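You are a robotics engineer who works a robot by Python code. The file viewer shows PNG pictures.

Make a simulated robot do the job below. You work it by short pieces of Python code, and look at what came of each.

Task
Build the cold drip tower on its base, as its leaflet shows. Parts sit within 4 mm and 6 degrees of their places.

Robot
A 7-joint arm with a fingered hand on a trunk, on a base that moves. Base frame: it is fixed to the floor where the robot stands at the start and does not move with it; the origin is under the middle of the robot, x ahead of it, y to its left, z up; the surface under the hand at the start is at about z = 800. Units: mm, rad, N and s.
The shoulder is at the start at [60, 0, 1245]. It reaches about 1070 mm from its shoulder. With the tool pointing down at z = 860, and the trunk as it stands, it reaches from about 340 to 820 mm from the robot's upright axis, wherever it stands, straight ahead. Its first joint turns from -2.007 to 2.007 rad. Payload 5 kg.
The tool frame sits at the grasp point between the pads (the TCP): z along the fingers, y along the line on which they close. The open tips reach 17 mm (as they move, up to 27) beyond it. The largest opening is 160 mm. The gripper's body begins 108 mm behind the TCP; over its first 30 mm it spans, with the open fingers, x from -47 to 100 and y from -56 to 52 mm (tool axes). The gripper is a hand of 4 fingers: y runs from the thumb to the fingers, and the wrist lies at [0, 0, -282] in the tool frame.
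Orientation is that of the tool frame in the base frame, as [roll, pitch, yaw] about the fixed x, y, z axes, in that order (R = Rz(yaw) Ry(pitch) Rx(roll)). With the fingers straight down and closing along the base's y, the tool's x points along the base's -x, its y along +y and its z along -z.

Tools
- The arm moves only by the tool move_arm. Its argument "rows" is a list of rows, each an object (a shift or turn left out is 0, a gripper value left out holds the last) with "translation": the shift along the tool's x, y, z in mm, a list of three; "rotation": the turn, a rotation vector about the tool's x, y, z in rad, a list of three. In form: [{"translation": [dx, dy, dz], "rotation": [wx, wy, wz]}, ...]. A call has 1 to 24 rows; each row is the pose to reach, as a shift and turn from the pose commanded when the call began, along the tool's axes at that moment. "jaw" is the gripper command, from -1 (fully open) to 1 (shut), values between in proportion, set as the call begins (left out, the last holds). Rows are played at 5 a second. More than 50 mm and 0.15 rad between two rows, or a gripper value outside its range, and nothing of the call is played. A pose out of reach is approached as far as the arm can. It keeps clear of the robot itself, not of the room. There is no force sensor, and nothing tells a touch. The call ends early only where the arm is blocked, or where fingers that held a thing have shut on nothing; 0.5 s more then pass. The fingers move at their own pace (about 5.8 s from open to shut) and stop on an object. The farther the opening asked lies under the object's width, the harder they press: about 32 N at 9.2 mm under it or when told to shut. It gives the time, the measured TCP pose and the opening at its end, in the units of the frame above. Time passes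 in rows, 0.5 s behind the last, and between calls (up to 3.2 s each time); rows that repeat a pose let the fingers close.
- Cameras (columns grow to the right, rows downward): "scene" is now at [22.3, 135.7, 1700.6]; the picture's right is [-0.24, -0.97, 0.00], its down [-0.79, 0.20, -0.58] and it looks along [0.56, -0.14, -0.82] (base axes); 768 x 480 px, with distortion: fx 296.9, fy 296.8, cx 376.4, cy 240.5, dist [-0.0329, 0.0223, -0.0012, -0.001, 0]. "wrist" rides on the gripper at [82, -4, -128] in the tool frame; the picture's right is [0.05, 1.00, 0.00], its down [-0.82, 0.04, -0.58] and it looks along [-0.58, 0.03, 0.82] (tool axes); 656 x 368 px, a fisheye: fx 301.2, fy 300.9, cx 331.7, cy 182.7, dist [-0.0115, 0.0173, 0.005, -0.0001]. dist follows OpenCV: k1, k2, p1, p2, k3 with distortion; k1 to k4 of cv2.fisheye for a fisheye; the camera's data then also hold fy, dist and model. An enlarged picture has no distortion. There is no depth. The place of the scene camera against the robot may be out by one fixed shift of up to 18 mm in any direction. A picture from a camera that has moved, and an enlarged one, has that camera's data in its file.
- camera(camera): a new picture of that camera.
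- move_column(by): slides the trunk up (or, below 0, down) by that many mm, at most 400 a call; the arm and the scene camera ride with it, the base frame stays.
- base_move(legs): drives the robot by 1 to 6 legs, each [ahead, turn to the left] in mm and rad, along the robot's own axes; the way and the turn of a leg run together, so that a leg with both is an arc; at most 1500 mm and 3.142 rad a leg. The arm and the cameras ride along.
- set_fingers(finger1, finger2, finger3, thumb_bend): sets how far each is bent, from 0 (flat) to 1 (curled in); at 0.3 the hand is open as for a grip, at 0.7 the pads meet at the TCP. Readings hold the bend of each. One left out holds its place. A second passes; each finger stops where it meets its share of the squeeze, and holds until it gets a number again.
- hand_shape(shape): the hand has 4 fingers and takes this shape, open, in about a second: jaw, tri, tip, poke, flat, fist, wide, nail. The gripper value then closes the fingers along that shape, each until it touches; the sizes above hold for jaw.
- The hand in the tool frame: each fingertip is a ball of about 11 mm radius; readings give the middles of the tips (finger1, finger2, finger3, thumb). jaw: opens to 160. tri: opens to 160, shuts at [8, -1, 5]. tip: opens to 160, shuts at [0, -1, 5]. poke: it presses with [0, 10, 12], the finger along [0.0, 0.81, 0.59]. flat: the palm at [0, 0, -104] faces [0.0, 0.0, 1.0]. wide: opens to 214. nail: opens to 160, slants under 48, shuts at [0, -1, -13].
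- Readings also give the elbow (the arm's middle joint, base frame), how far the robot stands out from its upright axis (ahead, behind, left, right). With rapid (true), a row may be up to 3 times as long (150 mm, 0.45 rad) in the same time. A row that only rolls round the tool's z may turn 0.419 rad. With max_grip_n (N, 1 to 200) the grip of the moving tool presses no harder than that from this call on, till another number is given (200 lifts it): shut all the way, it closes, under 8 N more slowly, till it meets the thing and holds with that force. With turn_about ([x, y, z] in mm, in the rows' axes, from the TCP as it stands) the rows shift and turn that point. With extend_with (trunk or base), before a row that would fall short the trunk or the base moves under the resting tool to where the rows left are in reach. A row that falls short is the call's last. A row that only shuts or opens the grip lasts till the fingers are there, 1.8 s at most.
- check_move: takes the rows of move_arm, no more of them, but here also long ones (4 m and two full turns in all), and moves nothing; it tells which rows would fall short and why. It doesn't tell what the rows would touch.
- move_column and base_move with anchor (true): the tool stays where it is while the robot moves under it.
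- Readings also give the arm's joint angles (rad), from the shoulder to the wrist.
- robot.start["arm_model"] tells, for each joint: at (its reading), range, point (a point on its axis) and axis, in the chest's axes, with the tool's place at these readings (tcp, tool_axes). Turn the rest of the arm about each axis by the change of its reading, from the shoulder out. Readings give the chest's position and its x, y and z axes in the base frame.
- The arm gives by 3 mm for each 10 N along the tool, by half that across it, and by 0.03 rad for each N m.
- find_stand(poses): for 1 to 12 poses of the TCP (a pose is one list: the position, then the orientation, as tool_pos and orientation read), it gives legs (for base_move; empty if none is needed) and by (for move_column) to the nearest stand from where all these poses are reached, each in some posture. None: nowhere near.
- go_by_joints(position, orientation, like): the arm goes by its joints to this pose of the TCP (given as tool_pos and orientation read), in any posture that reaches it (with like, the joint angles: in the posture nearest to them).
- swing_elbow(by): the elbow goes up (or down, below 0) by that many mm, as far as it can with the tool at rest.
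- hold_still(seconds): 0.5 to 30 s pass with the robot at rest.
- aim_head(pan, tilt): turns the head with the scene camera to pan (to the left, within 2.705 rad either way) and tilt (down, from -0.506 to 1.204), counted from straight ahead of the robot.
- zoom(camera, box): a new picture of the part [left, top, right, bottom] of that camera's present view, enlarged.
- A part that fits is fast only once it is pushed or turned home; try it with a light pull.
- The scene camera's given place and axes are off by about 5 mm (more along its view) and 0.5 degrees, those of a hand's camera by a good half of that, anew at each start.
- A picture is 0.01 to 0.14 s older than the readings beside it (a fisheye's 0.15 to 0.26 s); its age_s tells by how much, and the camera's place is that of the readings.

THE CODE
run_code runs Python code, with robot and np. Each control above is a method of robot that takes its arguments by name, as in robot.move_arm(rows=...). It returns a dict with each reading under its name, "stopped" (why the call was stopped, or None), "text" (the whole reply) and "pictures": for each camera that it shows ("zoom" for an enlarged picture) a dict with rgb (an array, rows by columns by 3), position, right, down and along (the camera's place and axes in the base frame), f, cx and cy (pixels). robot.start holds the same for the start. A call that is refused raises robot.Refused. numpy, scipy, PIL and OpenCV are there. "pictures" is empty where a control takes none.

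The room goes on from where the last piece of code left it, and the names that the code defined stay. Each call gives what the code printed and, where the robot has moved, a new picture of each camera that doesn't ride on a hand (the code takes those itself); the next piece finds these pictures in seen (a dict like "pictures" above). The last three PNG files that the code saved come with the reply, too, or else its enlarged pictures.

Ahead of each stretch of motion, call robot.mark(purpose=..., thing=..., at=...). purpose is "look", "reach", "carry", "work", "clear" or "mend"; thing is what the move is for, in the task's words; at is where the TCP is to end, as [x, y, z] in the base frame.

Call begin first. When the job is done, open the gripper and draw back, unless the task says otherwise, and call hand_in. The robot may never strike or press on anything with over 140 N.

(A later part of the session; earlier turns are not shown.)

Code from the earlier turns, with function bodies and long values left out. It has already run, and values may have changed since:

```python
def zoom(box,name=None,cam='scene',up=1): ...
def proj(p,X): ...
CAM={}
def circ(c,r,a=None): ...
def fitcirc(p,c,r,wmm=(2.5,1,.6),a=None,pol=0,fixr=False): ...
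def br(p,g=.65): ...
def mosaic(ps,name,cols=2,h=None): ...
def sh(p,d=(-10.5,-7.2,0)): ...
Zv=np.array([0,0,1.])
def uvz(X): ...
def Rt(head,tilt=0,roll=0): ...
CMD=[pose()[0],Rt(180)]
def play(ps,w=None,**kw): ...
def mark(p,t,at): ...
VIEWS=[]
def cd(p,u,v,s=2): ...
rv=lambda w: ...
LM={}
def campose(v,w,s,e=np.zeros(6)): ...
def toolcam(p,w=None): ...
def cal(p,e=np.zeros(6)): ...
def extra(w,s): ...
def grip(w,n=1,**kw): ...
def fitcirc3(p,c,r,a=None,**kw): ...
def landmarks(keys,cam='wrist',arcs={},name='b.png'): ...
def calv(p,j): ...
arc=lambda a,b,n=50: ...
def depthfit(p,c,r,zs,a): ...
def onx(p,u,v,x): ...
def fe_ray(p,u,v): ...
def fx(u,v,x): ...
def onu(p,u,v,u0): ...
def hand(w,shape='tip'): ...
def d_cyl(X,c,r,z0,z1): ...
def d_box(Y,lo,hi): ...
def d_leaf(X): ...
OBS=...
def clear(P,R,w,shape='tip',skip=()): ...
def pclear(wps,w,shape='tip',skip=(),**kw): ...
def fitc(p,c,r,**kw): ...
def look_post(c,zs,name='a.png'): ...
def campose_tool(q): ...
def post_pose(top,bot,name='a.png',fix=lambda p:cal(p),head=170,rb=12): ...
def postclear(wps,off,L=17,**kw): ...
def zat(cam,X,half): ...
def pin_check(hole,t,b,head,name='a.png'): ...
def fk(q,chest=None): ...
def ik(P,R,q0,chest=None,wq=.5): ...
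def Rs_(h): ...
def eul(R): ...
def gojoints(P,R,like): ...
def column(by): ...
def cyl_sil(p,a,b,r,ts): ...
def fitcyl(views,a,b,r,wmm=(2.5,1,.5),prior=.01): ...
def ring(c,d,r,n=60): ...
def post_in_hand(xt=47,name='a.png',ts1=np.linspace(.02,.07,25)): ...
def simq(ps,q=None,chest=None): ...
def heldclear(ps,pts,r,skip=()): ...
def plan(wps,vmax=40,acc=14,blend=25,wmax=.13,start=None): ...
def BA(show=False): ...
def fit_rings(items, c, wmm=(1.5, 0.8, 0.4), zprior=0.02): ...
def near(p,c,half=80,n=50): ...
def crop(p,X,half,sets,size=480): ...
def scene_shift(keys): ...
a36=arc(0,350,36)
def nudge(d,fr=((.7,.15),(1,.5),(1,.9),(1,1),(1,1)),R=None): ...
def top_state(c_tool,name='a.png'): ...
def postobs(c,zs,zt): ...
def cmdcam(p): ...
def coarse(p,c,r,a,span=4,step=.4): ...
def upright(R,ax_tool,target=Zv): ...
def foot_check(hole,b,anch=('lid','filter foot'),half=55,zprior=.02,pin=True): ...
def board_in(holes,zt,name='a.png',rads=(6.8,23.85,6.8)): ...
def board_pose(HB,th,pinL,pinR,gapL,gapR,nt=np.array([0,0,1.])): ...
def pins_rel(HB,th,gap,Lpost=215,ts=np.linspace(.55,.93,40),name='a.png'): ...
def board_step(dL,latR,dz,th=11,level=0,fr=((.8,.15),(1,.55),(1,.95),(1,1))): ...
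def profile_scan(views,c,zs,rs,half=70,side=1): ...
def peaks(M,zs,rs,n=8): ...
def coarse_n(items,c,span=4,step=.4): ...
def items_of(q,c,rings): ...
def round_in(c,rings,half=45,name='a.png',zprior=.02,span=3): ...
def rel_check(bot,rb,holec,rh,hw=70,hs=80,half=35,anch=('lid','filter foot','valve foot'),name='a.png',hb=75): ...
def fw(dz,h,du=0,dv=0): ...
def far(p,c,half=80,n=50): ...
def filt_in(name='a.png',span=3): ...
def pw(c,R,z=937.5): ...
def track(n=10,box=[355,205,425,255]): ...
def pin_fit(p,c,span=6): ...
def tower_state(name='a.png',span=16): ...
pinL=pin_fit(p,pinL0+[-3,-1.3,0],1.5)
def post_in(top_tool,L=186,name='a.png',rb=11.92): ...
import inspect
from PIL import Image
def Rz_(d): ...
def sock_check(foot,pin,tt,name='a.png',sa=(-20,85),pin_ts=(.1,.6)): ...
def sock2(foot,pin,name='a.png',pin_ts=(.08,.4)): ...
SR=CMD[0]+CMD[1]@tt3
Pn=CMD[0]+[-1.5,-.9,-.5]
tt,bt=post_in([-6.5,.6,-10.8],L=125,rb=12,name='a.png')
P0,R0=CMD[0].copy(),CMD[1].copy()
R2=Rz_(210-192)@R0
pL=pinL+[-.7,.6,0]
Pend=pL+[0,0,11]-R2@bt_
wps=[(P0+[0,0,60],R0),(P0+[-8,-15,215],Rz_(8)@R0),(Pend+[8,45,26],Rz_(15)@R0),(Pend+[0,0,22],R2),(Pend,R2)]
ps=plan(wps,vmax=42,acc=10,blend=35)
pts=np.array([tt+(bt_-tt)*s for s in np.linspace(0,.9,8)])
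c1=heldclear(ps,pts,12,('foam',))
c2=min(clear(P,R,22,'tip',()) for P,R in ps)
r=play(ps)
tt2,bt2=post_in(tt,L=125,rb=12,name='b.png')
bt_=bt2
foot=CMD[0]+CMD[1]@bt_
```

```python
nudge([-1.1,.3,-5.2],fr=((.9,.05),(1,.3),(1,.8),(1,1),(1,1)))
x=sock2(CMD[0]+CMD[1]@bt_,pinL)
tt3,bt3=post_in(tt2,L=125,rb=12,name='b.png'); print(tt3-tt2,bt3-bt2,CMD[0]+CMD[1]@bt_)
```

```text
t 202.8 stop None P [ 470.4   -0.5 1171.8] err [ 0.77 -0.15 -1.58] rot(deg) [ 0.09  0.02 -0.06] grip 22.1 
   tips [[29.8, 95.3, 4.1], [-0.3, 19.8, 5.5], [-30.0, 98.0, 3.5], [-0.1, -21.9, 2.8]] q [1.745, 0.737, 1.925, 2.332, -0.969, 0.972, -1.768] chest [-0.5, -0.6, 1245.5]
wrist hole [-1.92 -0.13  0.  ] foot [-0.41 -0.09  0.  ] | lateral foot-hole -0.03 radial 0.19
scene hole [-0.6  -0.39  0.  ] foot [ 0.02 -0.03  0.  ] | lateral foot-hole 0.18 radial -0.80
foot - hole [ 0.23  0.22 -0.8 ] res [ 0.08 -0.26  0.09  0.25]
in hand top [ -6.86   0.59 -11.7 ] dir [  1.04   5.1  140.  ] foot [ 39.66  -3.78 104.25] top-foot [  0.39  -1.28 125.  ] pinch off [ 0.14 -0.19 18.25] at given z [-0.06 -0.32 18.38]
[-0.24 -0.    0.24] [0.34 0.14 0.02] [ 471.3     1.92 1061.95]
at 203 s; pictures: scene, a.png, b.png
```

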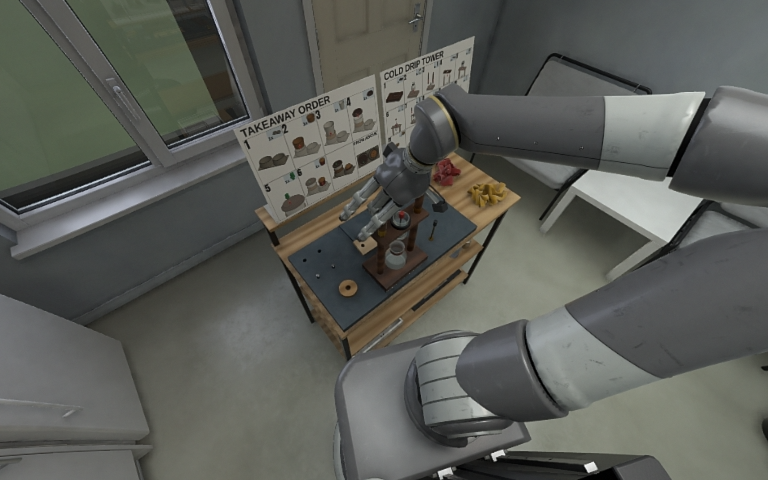

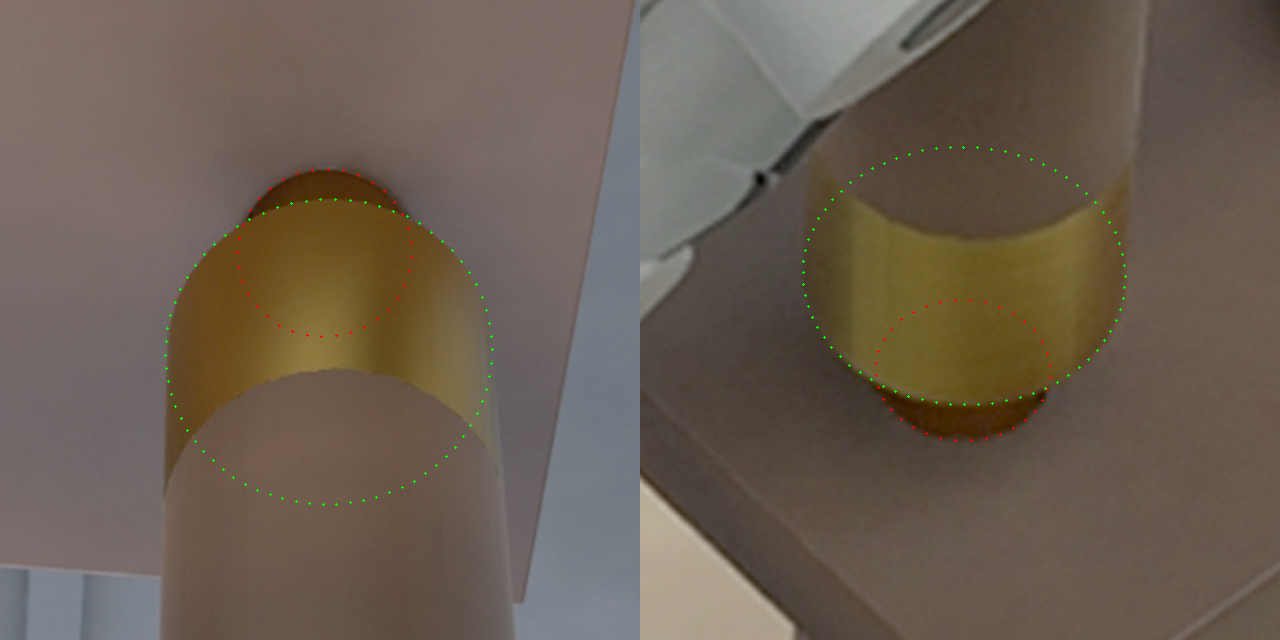

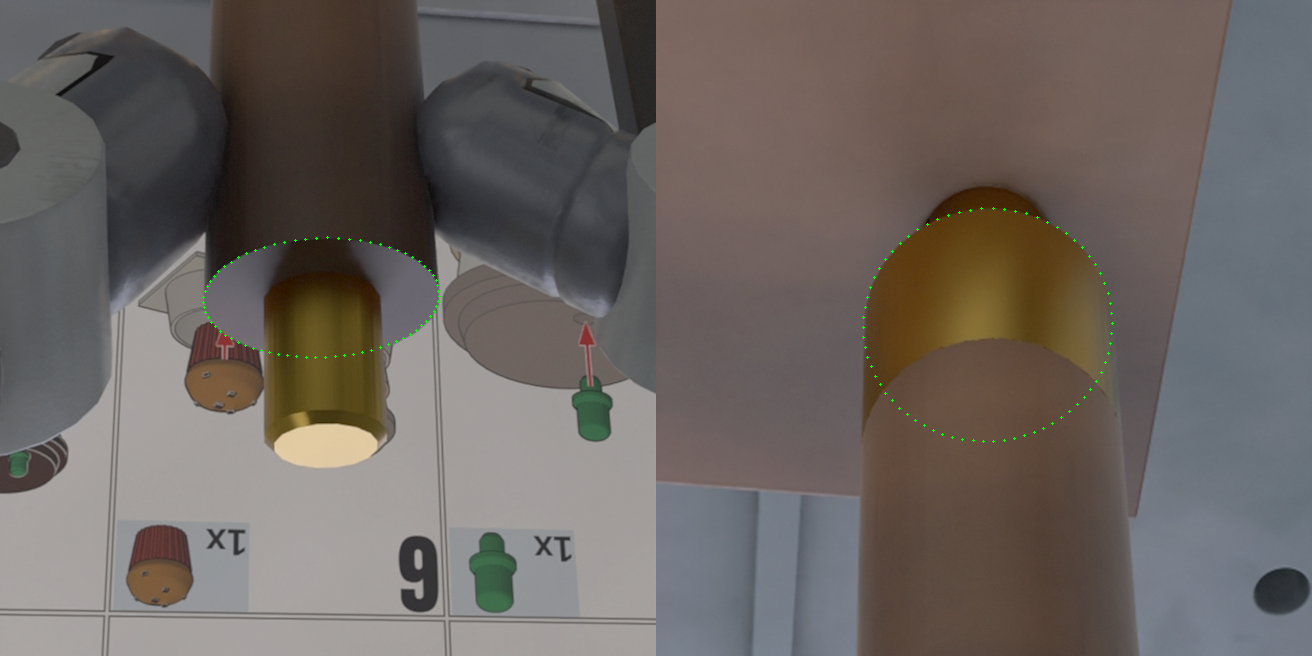

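```python
nudge([0,.4,-13.2],fr=((1,.25),(1,.6),(1,.85),(1,.97),(1,1),(1,1)))
tt3,bt3=post_in(tt2,L=125,rb=12,name='b.png'); print(tt3-tt2,bt3-bt2)
foot=CMD[0]+CMD[1]@bt_; ds,_=scene_shift(('lid','valve foot')); s=sh(cal(zat('scene',foot,32)),ds); a=near(s,foot,80)
f=fitcirc(s,coarse(s,foot,12,a,4,.25),12,a=a,wmm=(.6,.3),fixr=True)['c']; print(foot,f-foot)
crop(s,foot,28,[circ(f,12,a36)],640).save('a.png')
Image.fromarray(CAM['wrist']['rgb']).resize((1312,736)).save('c.png')
```

```text
t 204.3 stop None P [ 469.6   -0.7 1160.9] err [-0.03 -0.75  0.72] rot(deg) [ 0.14 -0.08 -0.06] grip 22.1 
   tips [[29.8, 95.3, 4.1], [-0.3, 19.8, 5.5], [-30.0, 98.0, 3.5], [-0.1, -21.9, 2.8]] q [1.737, 0.723, 1.89, 2.351, -0.963, 0.923, -1.756] chest [-0.1, 0.4, 1246.3]
in hand top [ -6.58   0.6  -12.34] dir [  1.07   5.27 140.  ] foot [ 39.63  -3.63 103.74] top-foot [  0.17  -1.57 125.  ] pinch off [-0.28 -0.45 18.74] at given z [ 0.22 -0.11 18.38]
[ 0.04  0.   -0.4 ] [ 0.3   0.3  -0.49]
[ 471.3     2.32 1048.75] [ 0.86 -1.03  0.  ]
at 204 s; pictures: scene, b.png, a.png, c.png
```

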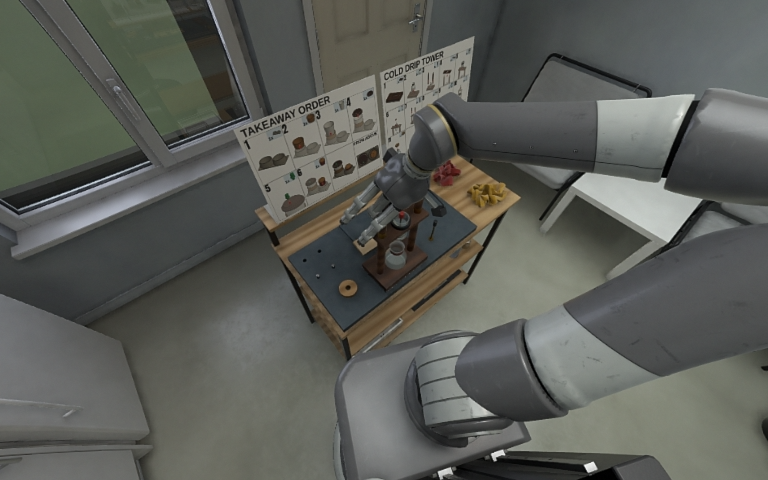

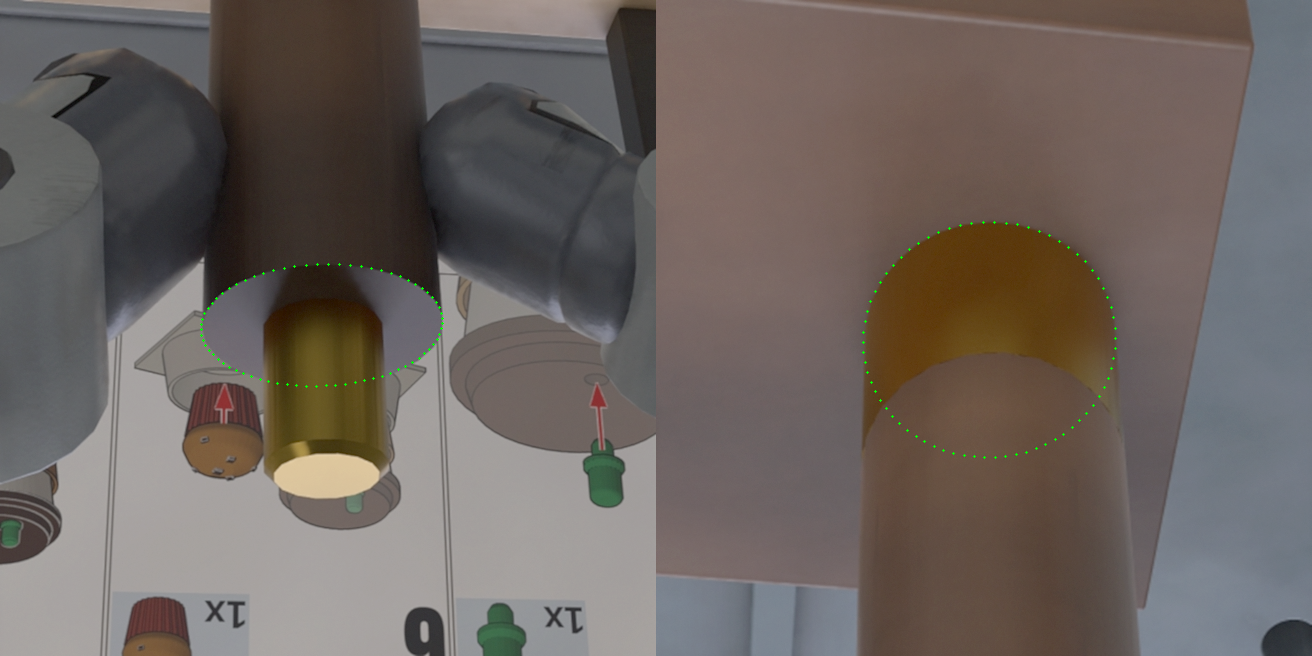

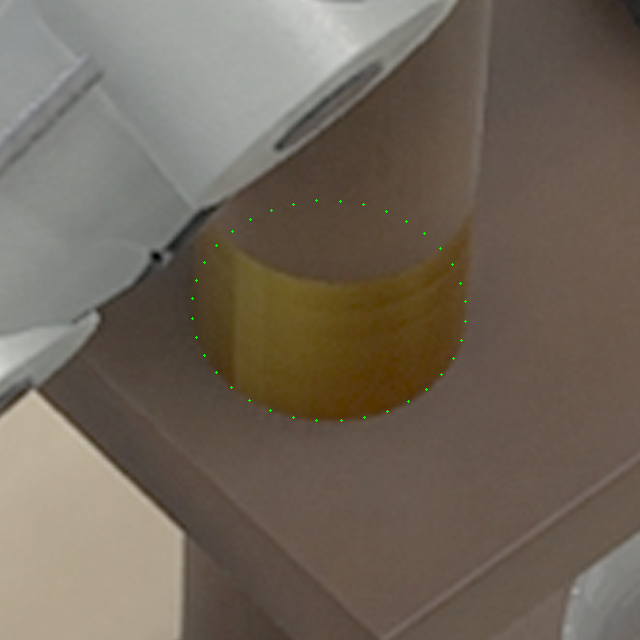

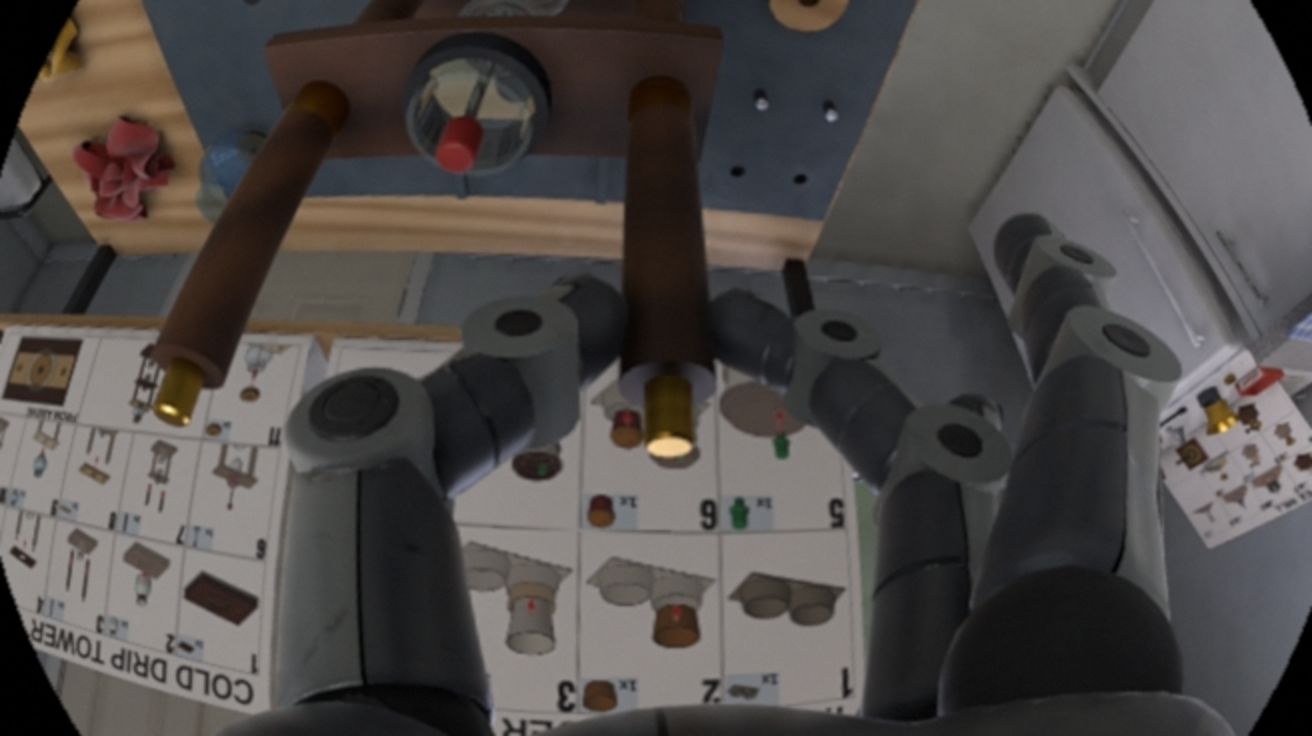

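```python
mark('clear','short post',CMD[0]+[0,0,55])
grip(46,n=3)
tt3,bt3=post_in(tt2,L=125,rb=12,name='x.png'); SL=CMD[0]+CMD[1]@tt3; print('shoulder L',SL)
q=cmdcam(zat('wrist',SR,32)); f=fitcirc3(q,coarse(q,SR,11.92,a36),11.92,wmm=(.8,.5,.3)); print('R',f['c'],f['c3'],f['r'], np.linalg.norm(SL-SR))
p=zoom([0,150,175,340],cam='wrist'); Image.fromarray(br(p,.7)).rotate(180).save('a.png')
p=zoom([0,150,160,225],cam='wrist'); Image.fromarray(br(p,.7)).rotate(180).resize((1312,615)).save('b.png')
p=zoom([0,200,140,260],cam='wrist'); Image.fromarray(br(p,.7)).rotate(180).resize((1312,560)).save('c.png')
```

```text
t 206.0 stop None P [ 467.9   -1.2 1159.8] err [-1.73 -1.25 -0.38] rot(deg) [ 0.09  0.02 -0.06] grip 46.1 
   tips [[30.5, 123.7, -15.2], [-0.1, 33.1, 5.6], [-29.9, 122.7, -13.0], [0.4, -34.6, 4.2]] q [1.735, 0.723, 1.887, 2.351, -0.965, 0.922, -1.754] chest [0.1, 0.4, 1246.2]
in hand top [ -7.8    1.36 -12.56] dir [  1.74   6.35 140.  ] foot [ 38.62  -4.04 103.38] top-foot [ -0.21  -0.43 125.  ] pinch off [ 0.26  0.7  19.43] at given z [ 1.76  1.73 18.38]
shoulder L [ 471.47    1.91 1174.79]
R [ 531.55 -119.23 1174.57] [ 532.53 -119.52 1174.14] 11.849495333589939 136.3760399333532
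at 206 s; pictures: scene, a.png, b.png, c.png
```

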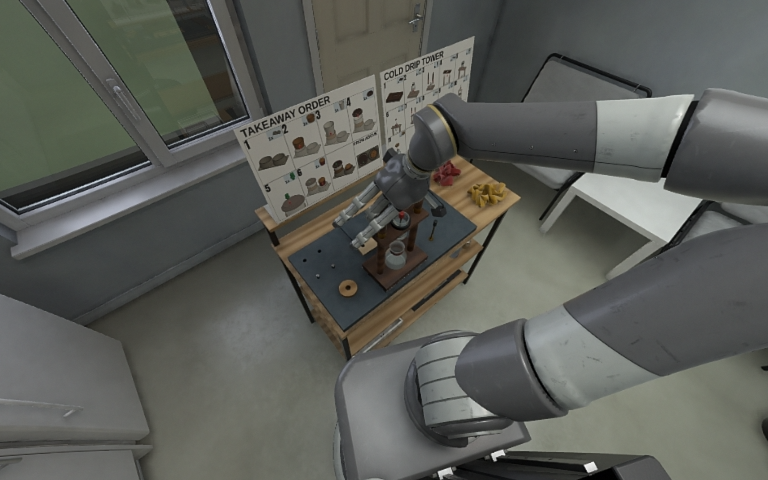

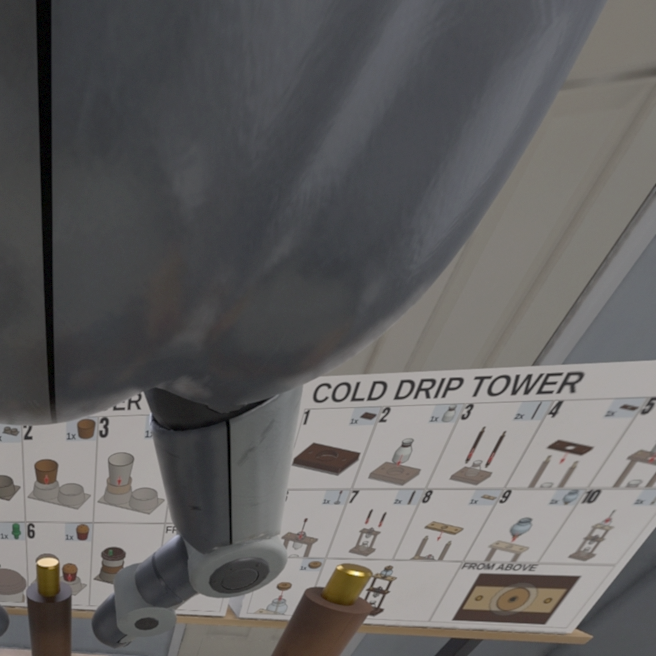

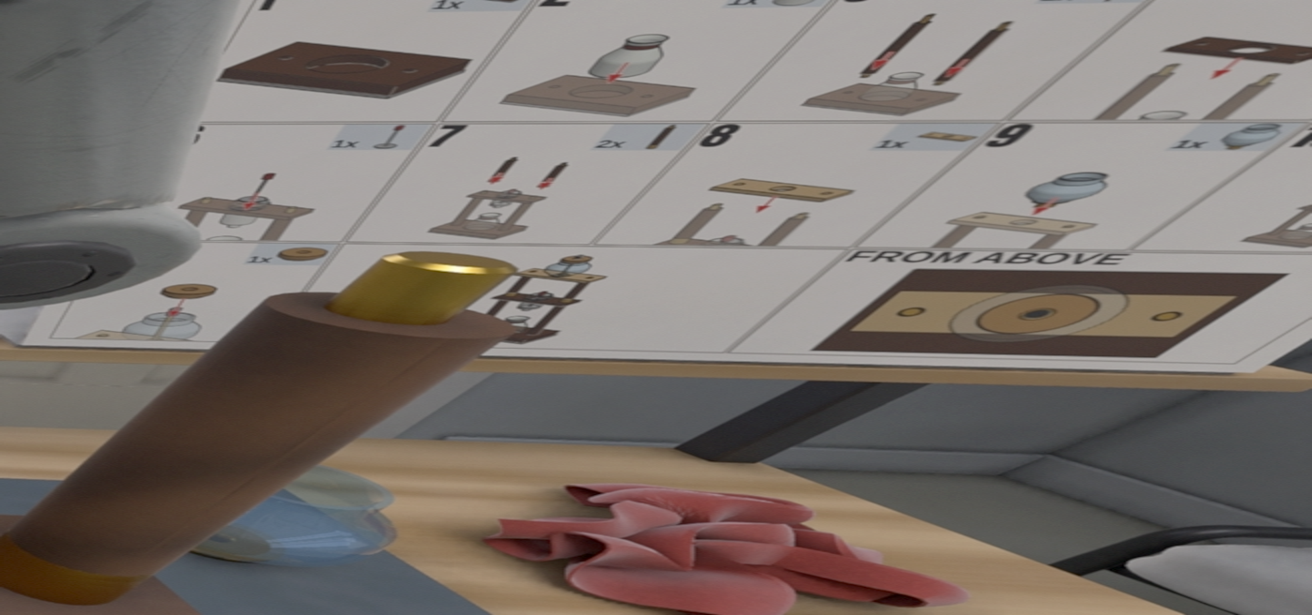

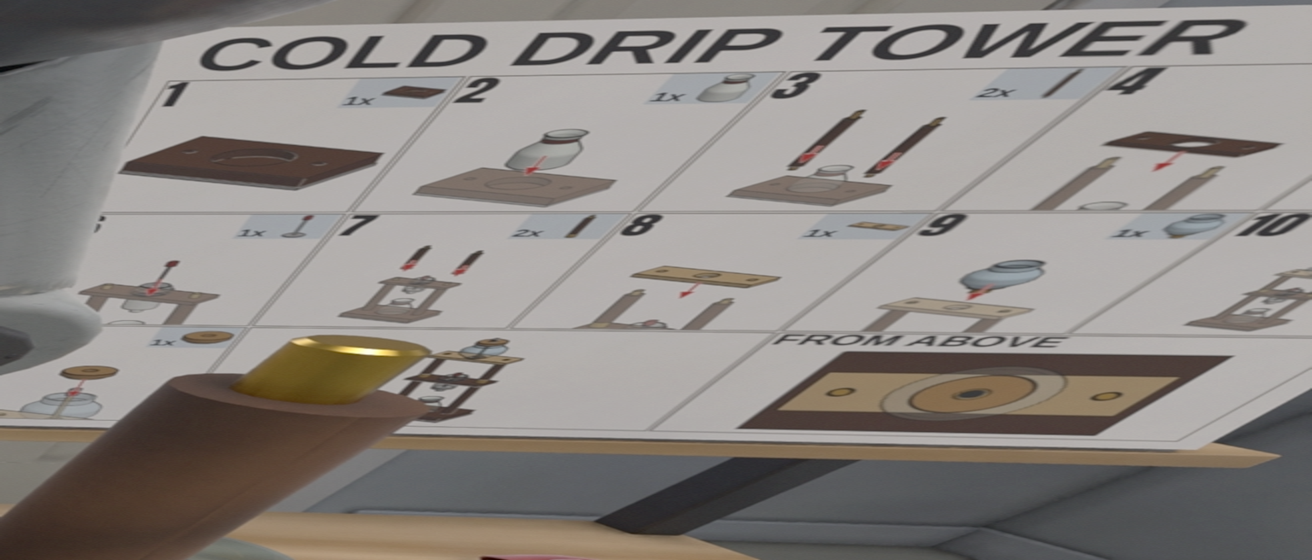

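```python
OBS['sL']=postobs(SL,SL[2],SL[2]+16)
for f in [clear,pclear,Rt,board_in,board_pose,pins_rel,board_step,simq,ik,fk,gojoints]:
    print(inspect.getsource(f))
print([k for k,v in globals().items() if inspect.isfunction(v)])
print({k:np.round(uvz(v),1) for k,v in LM.items()})
```

```text
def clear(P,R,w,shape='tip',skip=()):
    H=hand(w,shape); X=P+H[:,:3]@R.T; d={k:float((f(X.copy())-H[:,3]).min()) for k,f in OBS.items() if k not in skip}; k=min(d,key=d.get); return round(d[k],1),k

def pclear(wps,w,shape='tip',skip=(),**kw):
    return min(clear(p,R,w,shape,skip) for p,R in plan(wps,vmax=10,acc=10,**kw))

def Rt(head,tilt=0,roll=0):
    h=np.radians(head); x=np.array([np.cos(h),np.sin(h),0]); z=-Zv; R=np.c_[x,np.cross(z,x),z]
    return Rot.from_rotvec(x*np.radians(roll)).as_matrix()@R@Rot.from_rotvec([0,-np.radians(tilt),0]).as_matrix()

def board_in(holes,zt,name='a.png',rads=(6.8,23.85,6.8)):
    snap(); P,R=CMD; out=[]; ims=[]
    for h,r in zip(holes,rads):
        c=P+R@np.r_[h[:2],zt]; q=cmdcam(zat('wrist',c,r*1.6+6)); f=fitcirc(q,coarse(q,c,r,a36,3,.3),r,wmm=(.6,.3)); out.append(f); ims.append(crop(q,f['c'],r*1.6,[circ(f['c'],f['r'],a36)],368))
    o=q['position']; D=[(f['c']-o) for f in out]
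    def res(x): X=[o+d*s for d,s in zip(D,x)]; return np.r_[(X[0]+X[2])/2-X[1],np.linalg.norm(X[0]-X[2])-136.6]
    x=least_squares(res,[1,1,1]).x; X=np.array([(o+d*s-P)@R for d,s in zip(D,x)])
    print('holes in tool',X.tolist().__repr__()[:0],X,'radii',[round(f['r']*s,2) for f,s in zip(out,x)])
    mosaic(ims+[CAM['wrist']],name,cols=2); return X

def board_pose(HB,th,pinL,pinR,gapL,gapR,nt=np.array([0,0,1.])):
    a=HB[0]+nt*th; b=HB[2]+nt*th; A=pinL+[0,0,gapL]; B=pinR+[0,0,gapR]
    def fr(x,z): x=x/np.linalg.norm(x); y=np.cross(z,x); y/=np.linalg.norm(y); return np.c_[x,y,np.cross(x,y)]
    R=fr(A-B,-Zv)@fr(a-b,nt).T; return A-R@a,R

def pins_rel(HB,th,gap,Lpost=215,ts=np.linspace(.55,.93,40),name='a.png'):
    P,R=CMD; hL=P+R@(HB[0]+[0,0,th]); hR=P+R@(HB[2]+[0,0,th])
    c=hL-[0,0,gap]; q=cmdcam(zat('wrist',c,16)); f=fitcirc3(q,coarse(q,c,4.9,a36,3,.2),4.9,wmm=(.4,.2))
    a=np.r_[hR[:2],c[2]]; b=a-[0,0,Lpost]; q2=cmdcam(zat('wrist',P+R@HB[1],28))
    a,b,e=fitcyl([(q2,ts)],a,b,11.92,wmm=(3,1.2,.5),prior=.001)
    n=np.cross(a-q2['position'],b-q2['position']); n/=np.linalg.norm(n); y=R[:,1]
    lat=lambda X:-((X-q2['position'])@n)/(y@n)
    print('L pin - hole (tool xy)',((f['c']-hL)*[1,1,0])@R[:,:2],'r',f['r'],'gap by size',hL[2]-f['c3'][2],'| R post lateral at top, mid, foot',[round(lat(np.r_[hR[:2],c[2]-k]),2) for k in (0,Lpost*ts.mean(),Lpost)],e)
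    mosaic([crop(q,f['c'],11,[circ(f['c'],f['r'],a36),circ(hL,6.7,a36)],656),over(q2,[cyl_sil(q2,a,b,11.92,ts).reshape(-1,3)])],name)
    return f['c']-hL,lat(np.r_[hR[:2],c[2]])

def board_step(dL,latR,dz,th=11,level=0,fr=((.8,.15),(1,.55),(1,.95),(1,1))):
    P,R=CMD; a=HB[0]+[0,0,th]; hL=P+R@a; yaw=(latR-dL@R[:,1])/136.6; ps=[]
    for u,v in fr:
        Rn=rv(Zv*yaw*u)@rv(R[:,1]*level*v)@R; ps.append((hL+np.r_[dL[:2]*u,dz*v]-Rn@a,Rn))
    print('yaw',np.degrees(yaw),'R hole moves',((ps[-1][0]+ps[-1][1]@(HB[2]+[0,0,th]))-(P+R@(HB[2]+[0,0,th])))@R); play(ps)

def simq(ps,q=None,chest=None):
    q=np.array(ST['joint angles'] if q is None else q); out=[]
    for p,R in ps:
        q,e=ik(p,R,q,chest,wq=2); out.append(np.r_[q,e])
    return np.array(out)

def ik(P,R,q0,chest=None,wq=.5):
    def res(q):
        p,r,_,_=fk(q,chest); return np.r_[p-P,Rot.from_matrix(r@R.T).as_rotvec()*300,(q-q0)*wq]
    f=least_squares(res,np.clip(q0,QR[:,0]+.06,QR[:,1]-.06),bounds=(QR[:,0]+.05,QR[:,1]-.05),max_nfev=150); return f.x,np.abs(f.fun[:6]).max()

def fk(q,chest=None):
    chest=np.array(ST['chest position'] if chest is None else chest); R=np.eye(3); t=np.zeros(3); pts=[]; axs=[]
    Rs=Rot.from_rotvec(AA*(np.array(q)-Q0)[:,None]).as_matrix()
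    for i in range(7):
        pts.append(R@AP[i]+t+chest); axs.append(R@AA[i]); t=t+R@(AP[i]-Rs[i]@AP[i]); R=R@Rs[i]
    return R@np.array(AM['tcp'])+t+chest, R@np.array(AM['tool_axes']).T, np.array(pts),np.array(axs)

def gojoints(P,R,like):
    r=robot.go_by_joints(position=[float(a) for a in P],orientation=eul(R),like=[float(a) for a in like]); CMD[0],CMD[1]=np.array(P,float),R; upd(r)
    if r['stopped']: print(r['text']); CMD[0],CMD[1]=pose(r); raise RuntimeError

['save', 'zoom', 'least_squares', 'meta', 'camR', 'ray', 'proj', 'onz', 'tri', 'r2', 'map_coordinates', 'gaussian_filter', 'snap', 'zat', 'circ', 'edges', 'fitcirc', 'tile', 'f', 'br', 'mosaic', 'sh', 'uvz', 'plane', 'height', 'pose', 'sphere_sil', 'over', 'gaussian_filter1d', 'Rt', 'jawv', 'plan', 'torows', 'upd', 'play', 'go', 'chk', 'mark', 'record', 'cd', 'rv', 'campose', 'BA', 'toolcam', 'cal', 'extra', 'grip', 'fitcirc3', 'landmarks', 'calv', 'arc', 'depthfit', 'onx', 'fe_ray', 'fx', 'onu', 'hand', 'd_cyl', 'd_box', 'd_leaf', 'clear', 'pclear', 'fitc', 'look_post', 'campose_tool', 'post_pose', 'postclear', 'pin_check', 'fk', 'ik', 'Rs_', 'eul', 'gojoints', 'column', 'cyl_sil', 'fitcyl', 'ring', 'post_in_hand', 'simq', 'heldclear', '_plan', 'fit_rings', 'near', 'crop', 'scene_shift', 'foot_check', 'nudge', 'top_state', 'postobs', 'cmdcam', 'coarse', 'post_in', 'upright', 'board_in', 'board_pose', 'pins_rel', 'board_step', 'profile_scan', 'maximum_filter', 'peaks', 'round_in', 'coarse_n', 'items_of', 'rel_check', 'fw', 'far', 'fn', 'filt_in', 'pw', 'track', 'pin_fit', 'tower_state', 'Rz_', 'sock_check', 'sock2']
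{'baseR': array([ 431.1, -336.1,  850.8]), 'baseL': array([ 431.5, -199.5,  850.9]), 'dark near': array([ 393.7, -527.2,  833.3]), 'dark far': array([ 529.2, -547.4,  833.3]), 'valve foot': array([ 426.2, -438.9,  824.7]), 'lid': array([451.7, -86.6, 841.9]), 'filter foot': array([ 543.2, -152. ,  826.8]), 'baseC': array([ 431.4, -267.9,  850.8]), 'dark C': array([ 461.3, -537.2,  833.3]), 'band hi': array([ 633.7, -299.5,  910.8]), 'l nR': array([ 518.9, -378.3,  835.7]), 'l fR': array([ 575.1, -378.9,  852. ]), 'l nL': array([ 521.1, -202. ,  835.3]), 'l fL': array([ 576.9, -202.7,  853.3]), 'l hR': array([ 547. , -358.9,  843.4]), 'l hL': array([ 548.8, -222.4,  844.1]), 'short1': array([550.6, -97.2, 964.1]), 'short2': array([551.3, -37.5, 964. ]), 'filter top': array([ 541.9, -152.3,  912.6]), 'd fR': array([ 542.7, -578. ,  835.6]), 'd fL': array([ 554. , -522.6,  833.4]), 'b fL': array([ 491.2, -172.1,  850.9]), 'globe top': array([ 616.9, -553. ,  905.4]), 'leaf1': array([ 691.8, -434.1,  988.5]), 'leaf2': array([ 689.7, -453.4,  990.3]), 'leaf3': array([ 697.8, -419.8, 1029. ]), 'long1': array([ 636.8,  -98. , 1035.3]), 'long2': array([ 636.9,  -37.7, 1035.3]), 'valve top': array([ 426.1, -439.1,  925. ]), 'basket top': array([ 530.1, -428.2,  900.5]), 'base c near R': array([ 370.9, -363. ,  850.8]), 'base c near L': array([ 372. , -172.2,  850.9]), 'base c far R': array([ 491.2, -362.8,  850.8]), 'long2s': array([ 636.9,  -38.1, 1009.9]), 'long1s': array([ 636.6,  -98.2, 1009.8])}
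at 206 s; pictures: none, as the robot has not moved
```

```python
cL=(LM['l hR']+LM['l hL'])/2
def allpics():
    out=[]
    for k,v in list(globals().items()):
        if k.startswith('_'): continue
        if isinstance(v,dict) and 'rgb' in v: out.append((k,v))
        elif isinstance(v,(list,tuple)):
            out+=[(f'{k}[{i}]',x) for i,x in enumerate(v) if isinstance(x,dict) and 'rgb' in x]
        elif isinstance(v,dict):
            out+=[(f'{k}[{i!r}]',x) for i,x in v.items() if isinstance(x,dict) and 'rgb' in x]
    return out
def seeing(X):
    o=[]
    for k,p in allpics():
        try:
            uv=proj(p,X)[0]; H,W=p['rgb'].shape[:2]; d=(X-p['position'])@p['along']
            if d>0 and 0<uv[0]<W and 0<uv[1]<H: o.append((round(p['f']/d,2),k,np.round(p['position'])))
        except Exception as e: pass
    return sorted(o,key=lambda t:-t[0])
print(seeing(cL)[:12])
```

```text
[(np.float64(4.42), 'TP0[1]', array([ 471., -217., 1223.])), (np.float64(3.59), 'w', array([ 429., -191., 1277.])), (np.float64(3.42), 'VW', array([ 571., -320., 1013.])), (np.float64(2.92), 'A2[0]', array([ 571.,  -66., 1085.])), (np.float64(2.69), 'ps_[0]', array([  22.,  136., 1701.])), (np.float64(2.69), 'ps_[1]', array([  22.,  136., 1701.])), (np.float64(2.69), 'ps_[2]', array([  22.,  136., 1701.])), (np.float64(2.69), 'ps_[3]', array([  22.,  136., 1701.])), (np.float64(2.69), 'ps_[4]', array([  22.,  136., 1701.])), (np.float64(2.69), 'ps_[5]', array([  22.,  136., 1701.])), (np.float64(2.69), 'ps_[6]', array([  22.,  136., 1701.])), (np.float64(2.69), 'ps_[7]', array([  22.,  136., 1701.]))]
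at 206 s; pictures: none, as the robot has not moved
```

```python
PI=dict(allpics()); L_=seeing(cL); seenpos=set(); sel=[]
for sc,k,pos in L_:
    key=(tuple(pos),sc)
    if key not in seenpos: seenpos.add(key); sel.append((sc,k,pos))
print(sel)
cor=np.array([LM[k] for k in ('l nR','l fR','l fL','l nL')])
mosaic([crop(PI[k],cL,130,[cor],440) for sc,k,pos in sel[:12]],'a.png',cols=3)
```

```text
[(np.float64(4.42), 'TP0[1]', array([ 471., -217., 1223.])), (np.float64(3.59), 'w', array([ 429., -191., 1277.])), (np.float64(3.42), 'VW', array([ 571., -320., 1013.])), (np.float64(2.92), 'A2[0]', array([ 571.,  -66., 1085.])), (np.float64(2.69), 'ps_[0]', array([  22.,  136., 1701.])), (np.float64(2.24), 'A[0]', array([  22.,  136., 1701.])), (np.float64(2.24), 's', array([  15.,  139., 1695.])), (np.float64(2.24), 's3', array([  16.,  145., 1695.])), (np.float64(2.24), 'A5[3]', array([  23.,  136., 1701.])), (np.float64(2.24), 'st', array([  15.,  140., 1695.])), (np.float64(2.24), 'sQ', array([  15.,  140., 1694.])), (np.float64(2.23), 'sP', array([  13.,  140., 1695.])), (np.float64(2.17), 'A4[0]', array([ 399., -119., 1017.])), (np.float64(2.17), 'sM', array([  22.,  136., 1700.])), (np.float64(2.05), 'A3[0]', array([ 401., -117., 1045.])), (np.float64(1.72), 'W2', array([ 471., -217., 1223.])), (np.float64(1.68), 'S2', array([  22.,  136., 1701.])), (np.float64(1.68), "g['p']", array([  16.,  145., 1695.])), (np.float64(1.68), 'sf', array([  15.,  139., 1695.])), (np.float64(1.48), 'wM', array([ 438.,   10., 1257.])), (np.float64(1.34), 'S4', array([  22.,  136., 1701.])), (np.float64(1.34), 's4', array([  16.,  145., 1695.])), (np.float64(1.28), 'W4', array([ 471., -217., 1223.])), (np.float64(0.98), 'A3[2]', array([ 401., -117., 1045.])), (np.float64(0.9), 'A5[2]', array([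 454.,  260., 1152.])), (np.float64(0.9), 'wq', array([ 411., -106., 1119.])), (np.float64(0.89), 'A6[1]', array([ 411., -109., 1150.])), (np.float64(0.73), "CAM['wrist']", array([ 366.,  -72., 1248.])), (np.float64(0.72), 'w1', array([ 472., -217., 1222.])), (np.float64(0.71), 'W3', array([ 471., -217., 1223.])), (np.float64(0.63), 'sq', array([  16.,  142., 1697.])), (np.float64(0.48), 'wide', array([ 411., -106., 1119.])), (np.float64(0.28), "seen['scene']", array([  22.,  136., 1701.])), (np.float64(0.28), 'sc', array([  16.,  141., 1696.]))]
at 206 s; pictures: a.png
```

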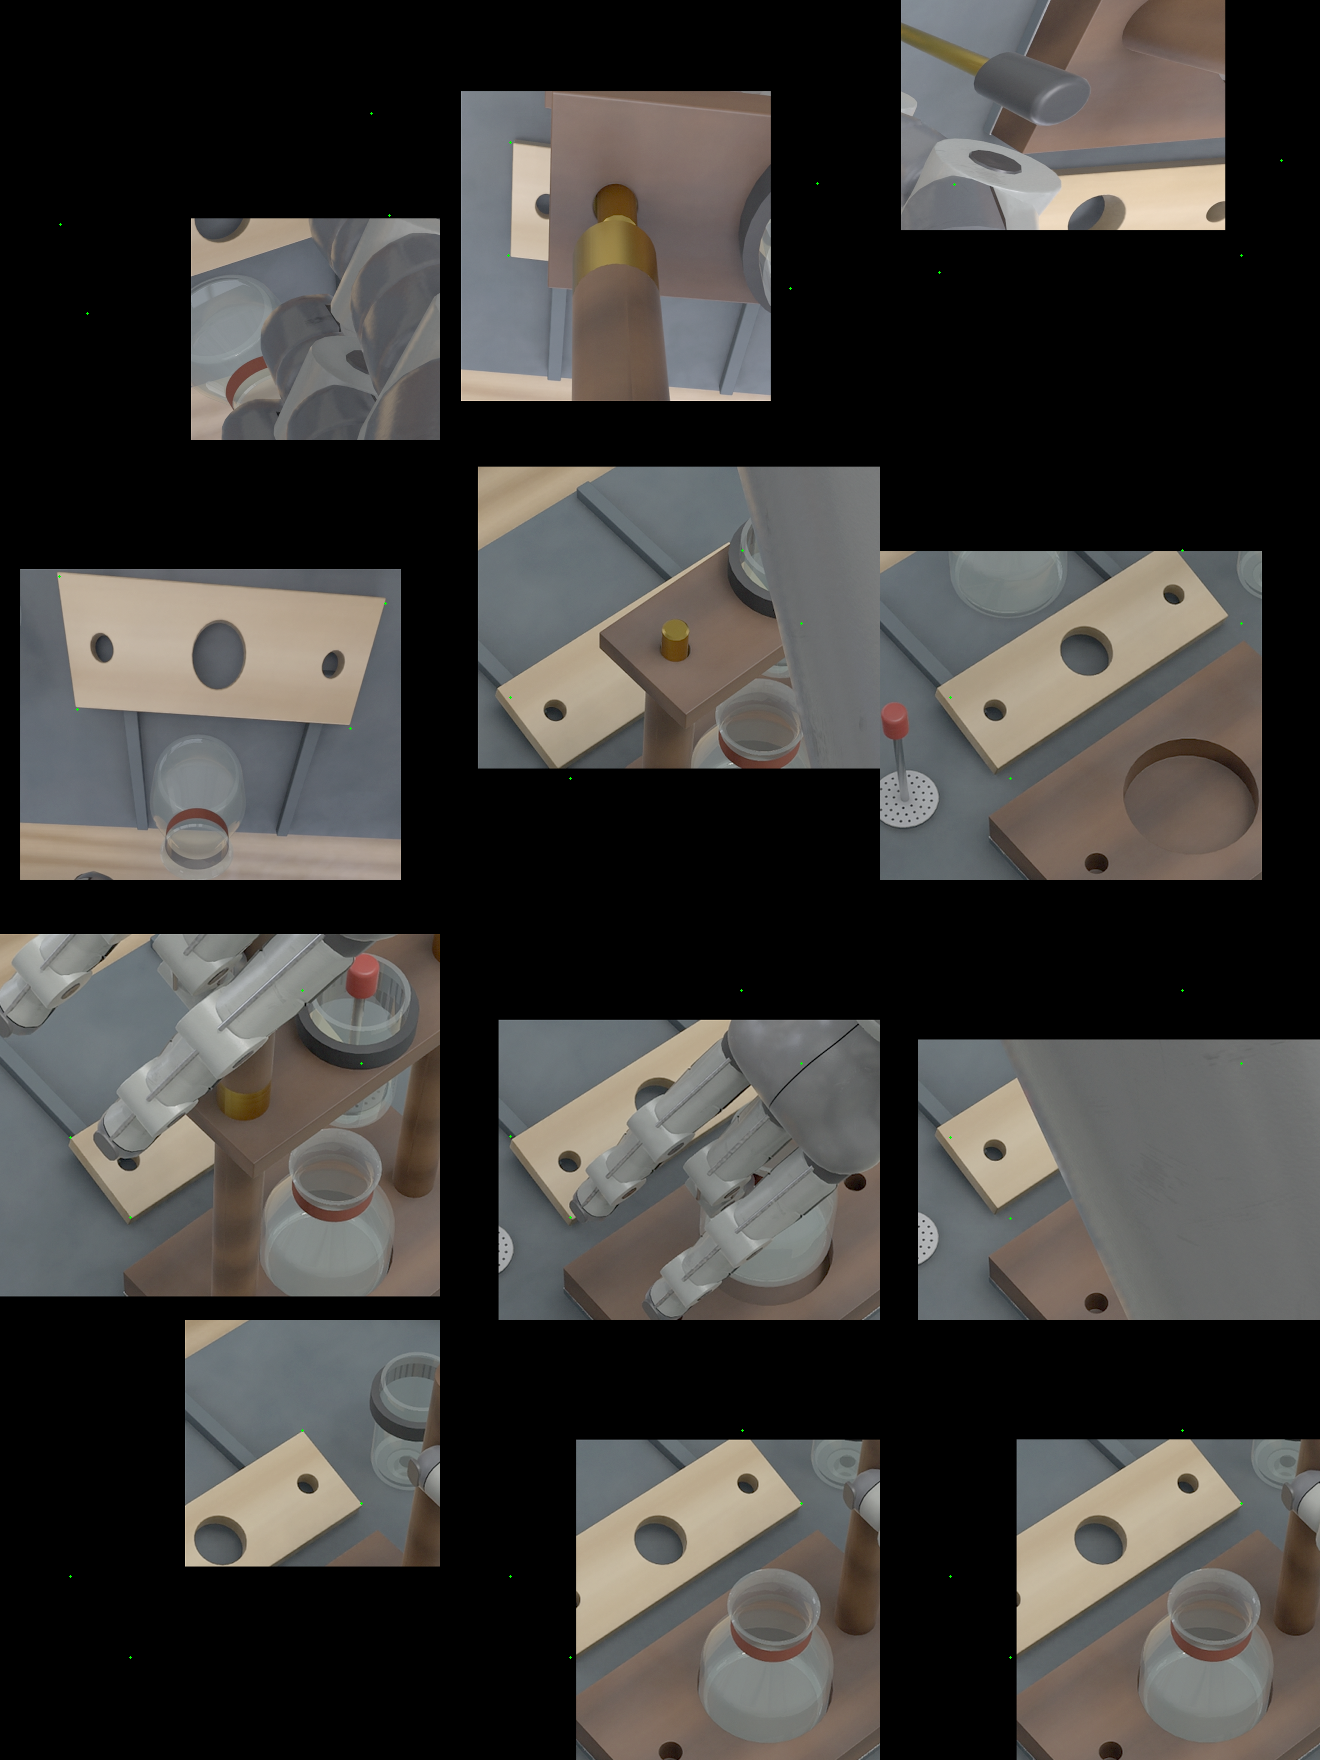

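```python
for j,v in enumerate(VIEWS): print(j,v['cam'],np.round(v['pos'],1),np.round(v.get('e',0),2))
for k in ['A2[0]','A[0]','W2','A3[0]','A4[0]','S2','W4','VW','wM','w','s3']: print(k,np.round(PI[k]['position'],1),PI[k]['rgb'].shape,round(PI[k]['f']),PI[k]['cx'],PI[k]['cy'])
mosaic([PI['A2[0]'],PI['W2'],PI['S2'],PI['VW']],'a.png',cols=2)
```

```text
0 scene [  22.3  135.7 1700.6] [ 0. -0.  0. -0. -0. -0.]
1 wrist [ 470.8 -216.9 1223.3] [ 0.39 -0.41 -0.48 -0.   -0.   -0.  ]
2 wrist [ 571.1  -66.1 1084.8] [-0.33  0.19  1.52  0.    0.    0.  ]
3 wrist [ 400.8 -117.2 1045.2] [ 0.39  0.06  0.16 -0.   -0.    0.  ]
4 wrist [ 454.3  259.9 1152.1] [-0.51 -0.78 -0.21 -0.   -0.    0.  ]
5 wrist [ 411.  -109.4 1149.7] [-0.35 -0.23  0.76  0.    0.   -0.  ]
6 wrist [ 445.9 -224.  1098.4] [-0.42  0.54 -0.1   0.    0.    0.  ]
7 wrist [ 571.4 -320.6 1013.9] [ 0.06 -0.33  0.54  0.   -0.   -0.  ]
A2[0] [ 571.1  -66.1 1084.8] (656, 656, 3) 562 304.7 613.7
A[0] [  22.3  135.7 1700.6] (480, 768, 3) 2371 523.2 171.7
W2 [ 470.8 -216.9 1223.3] (656, 656, 3) 692 275.3 327.1
A3[0] [ 400.8 -117.2 1045.2] (656, 656, 3) 633 319.5 495.6
A4[0] [ 398.7 -118.8 1016.6] (656, 656, 3) 636 311.9 494.6
S2 [  22.3  135.7 1700.6] (480, 768, 3) 1774 247.9 302.6
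W4 [ 470.8 -216.9 1223.3] (656, 656, 3) 514 359.0 124.3
VW [ 571.3 -320.2 1013.4] (656, 656, 3) 760 -476.4 576.2
wM [ 438.2   10.3 1256.9] (656, 656, 3) 611 310.9 506.1
w [ 428.5 -191.  1277. ] (656, 656, 3) 1586 347.7 1109.2
s3 [  16.   144.6 1695.5] (480, 768, 3) 2366 202.9 147.7
at 206 s; pictures: a.png
```

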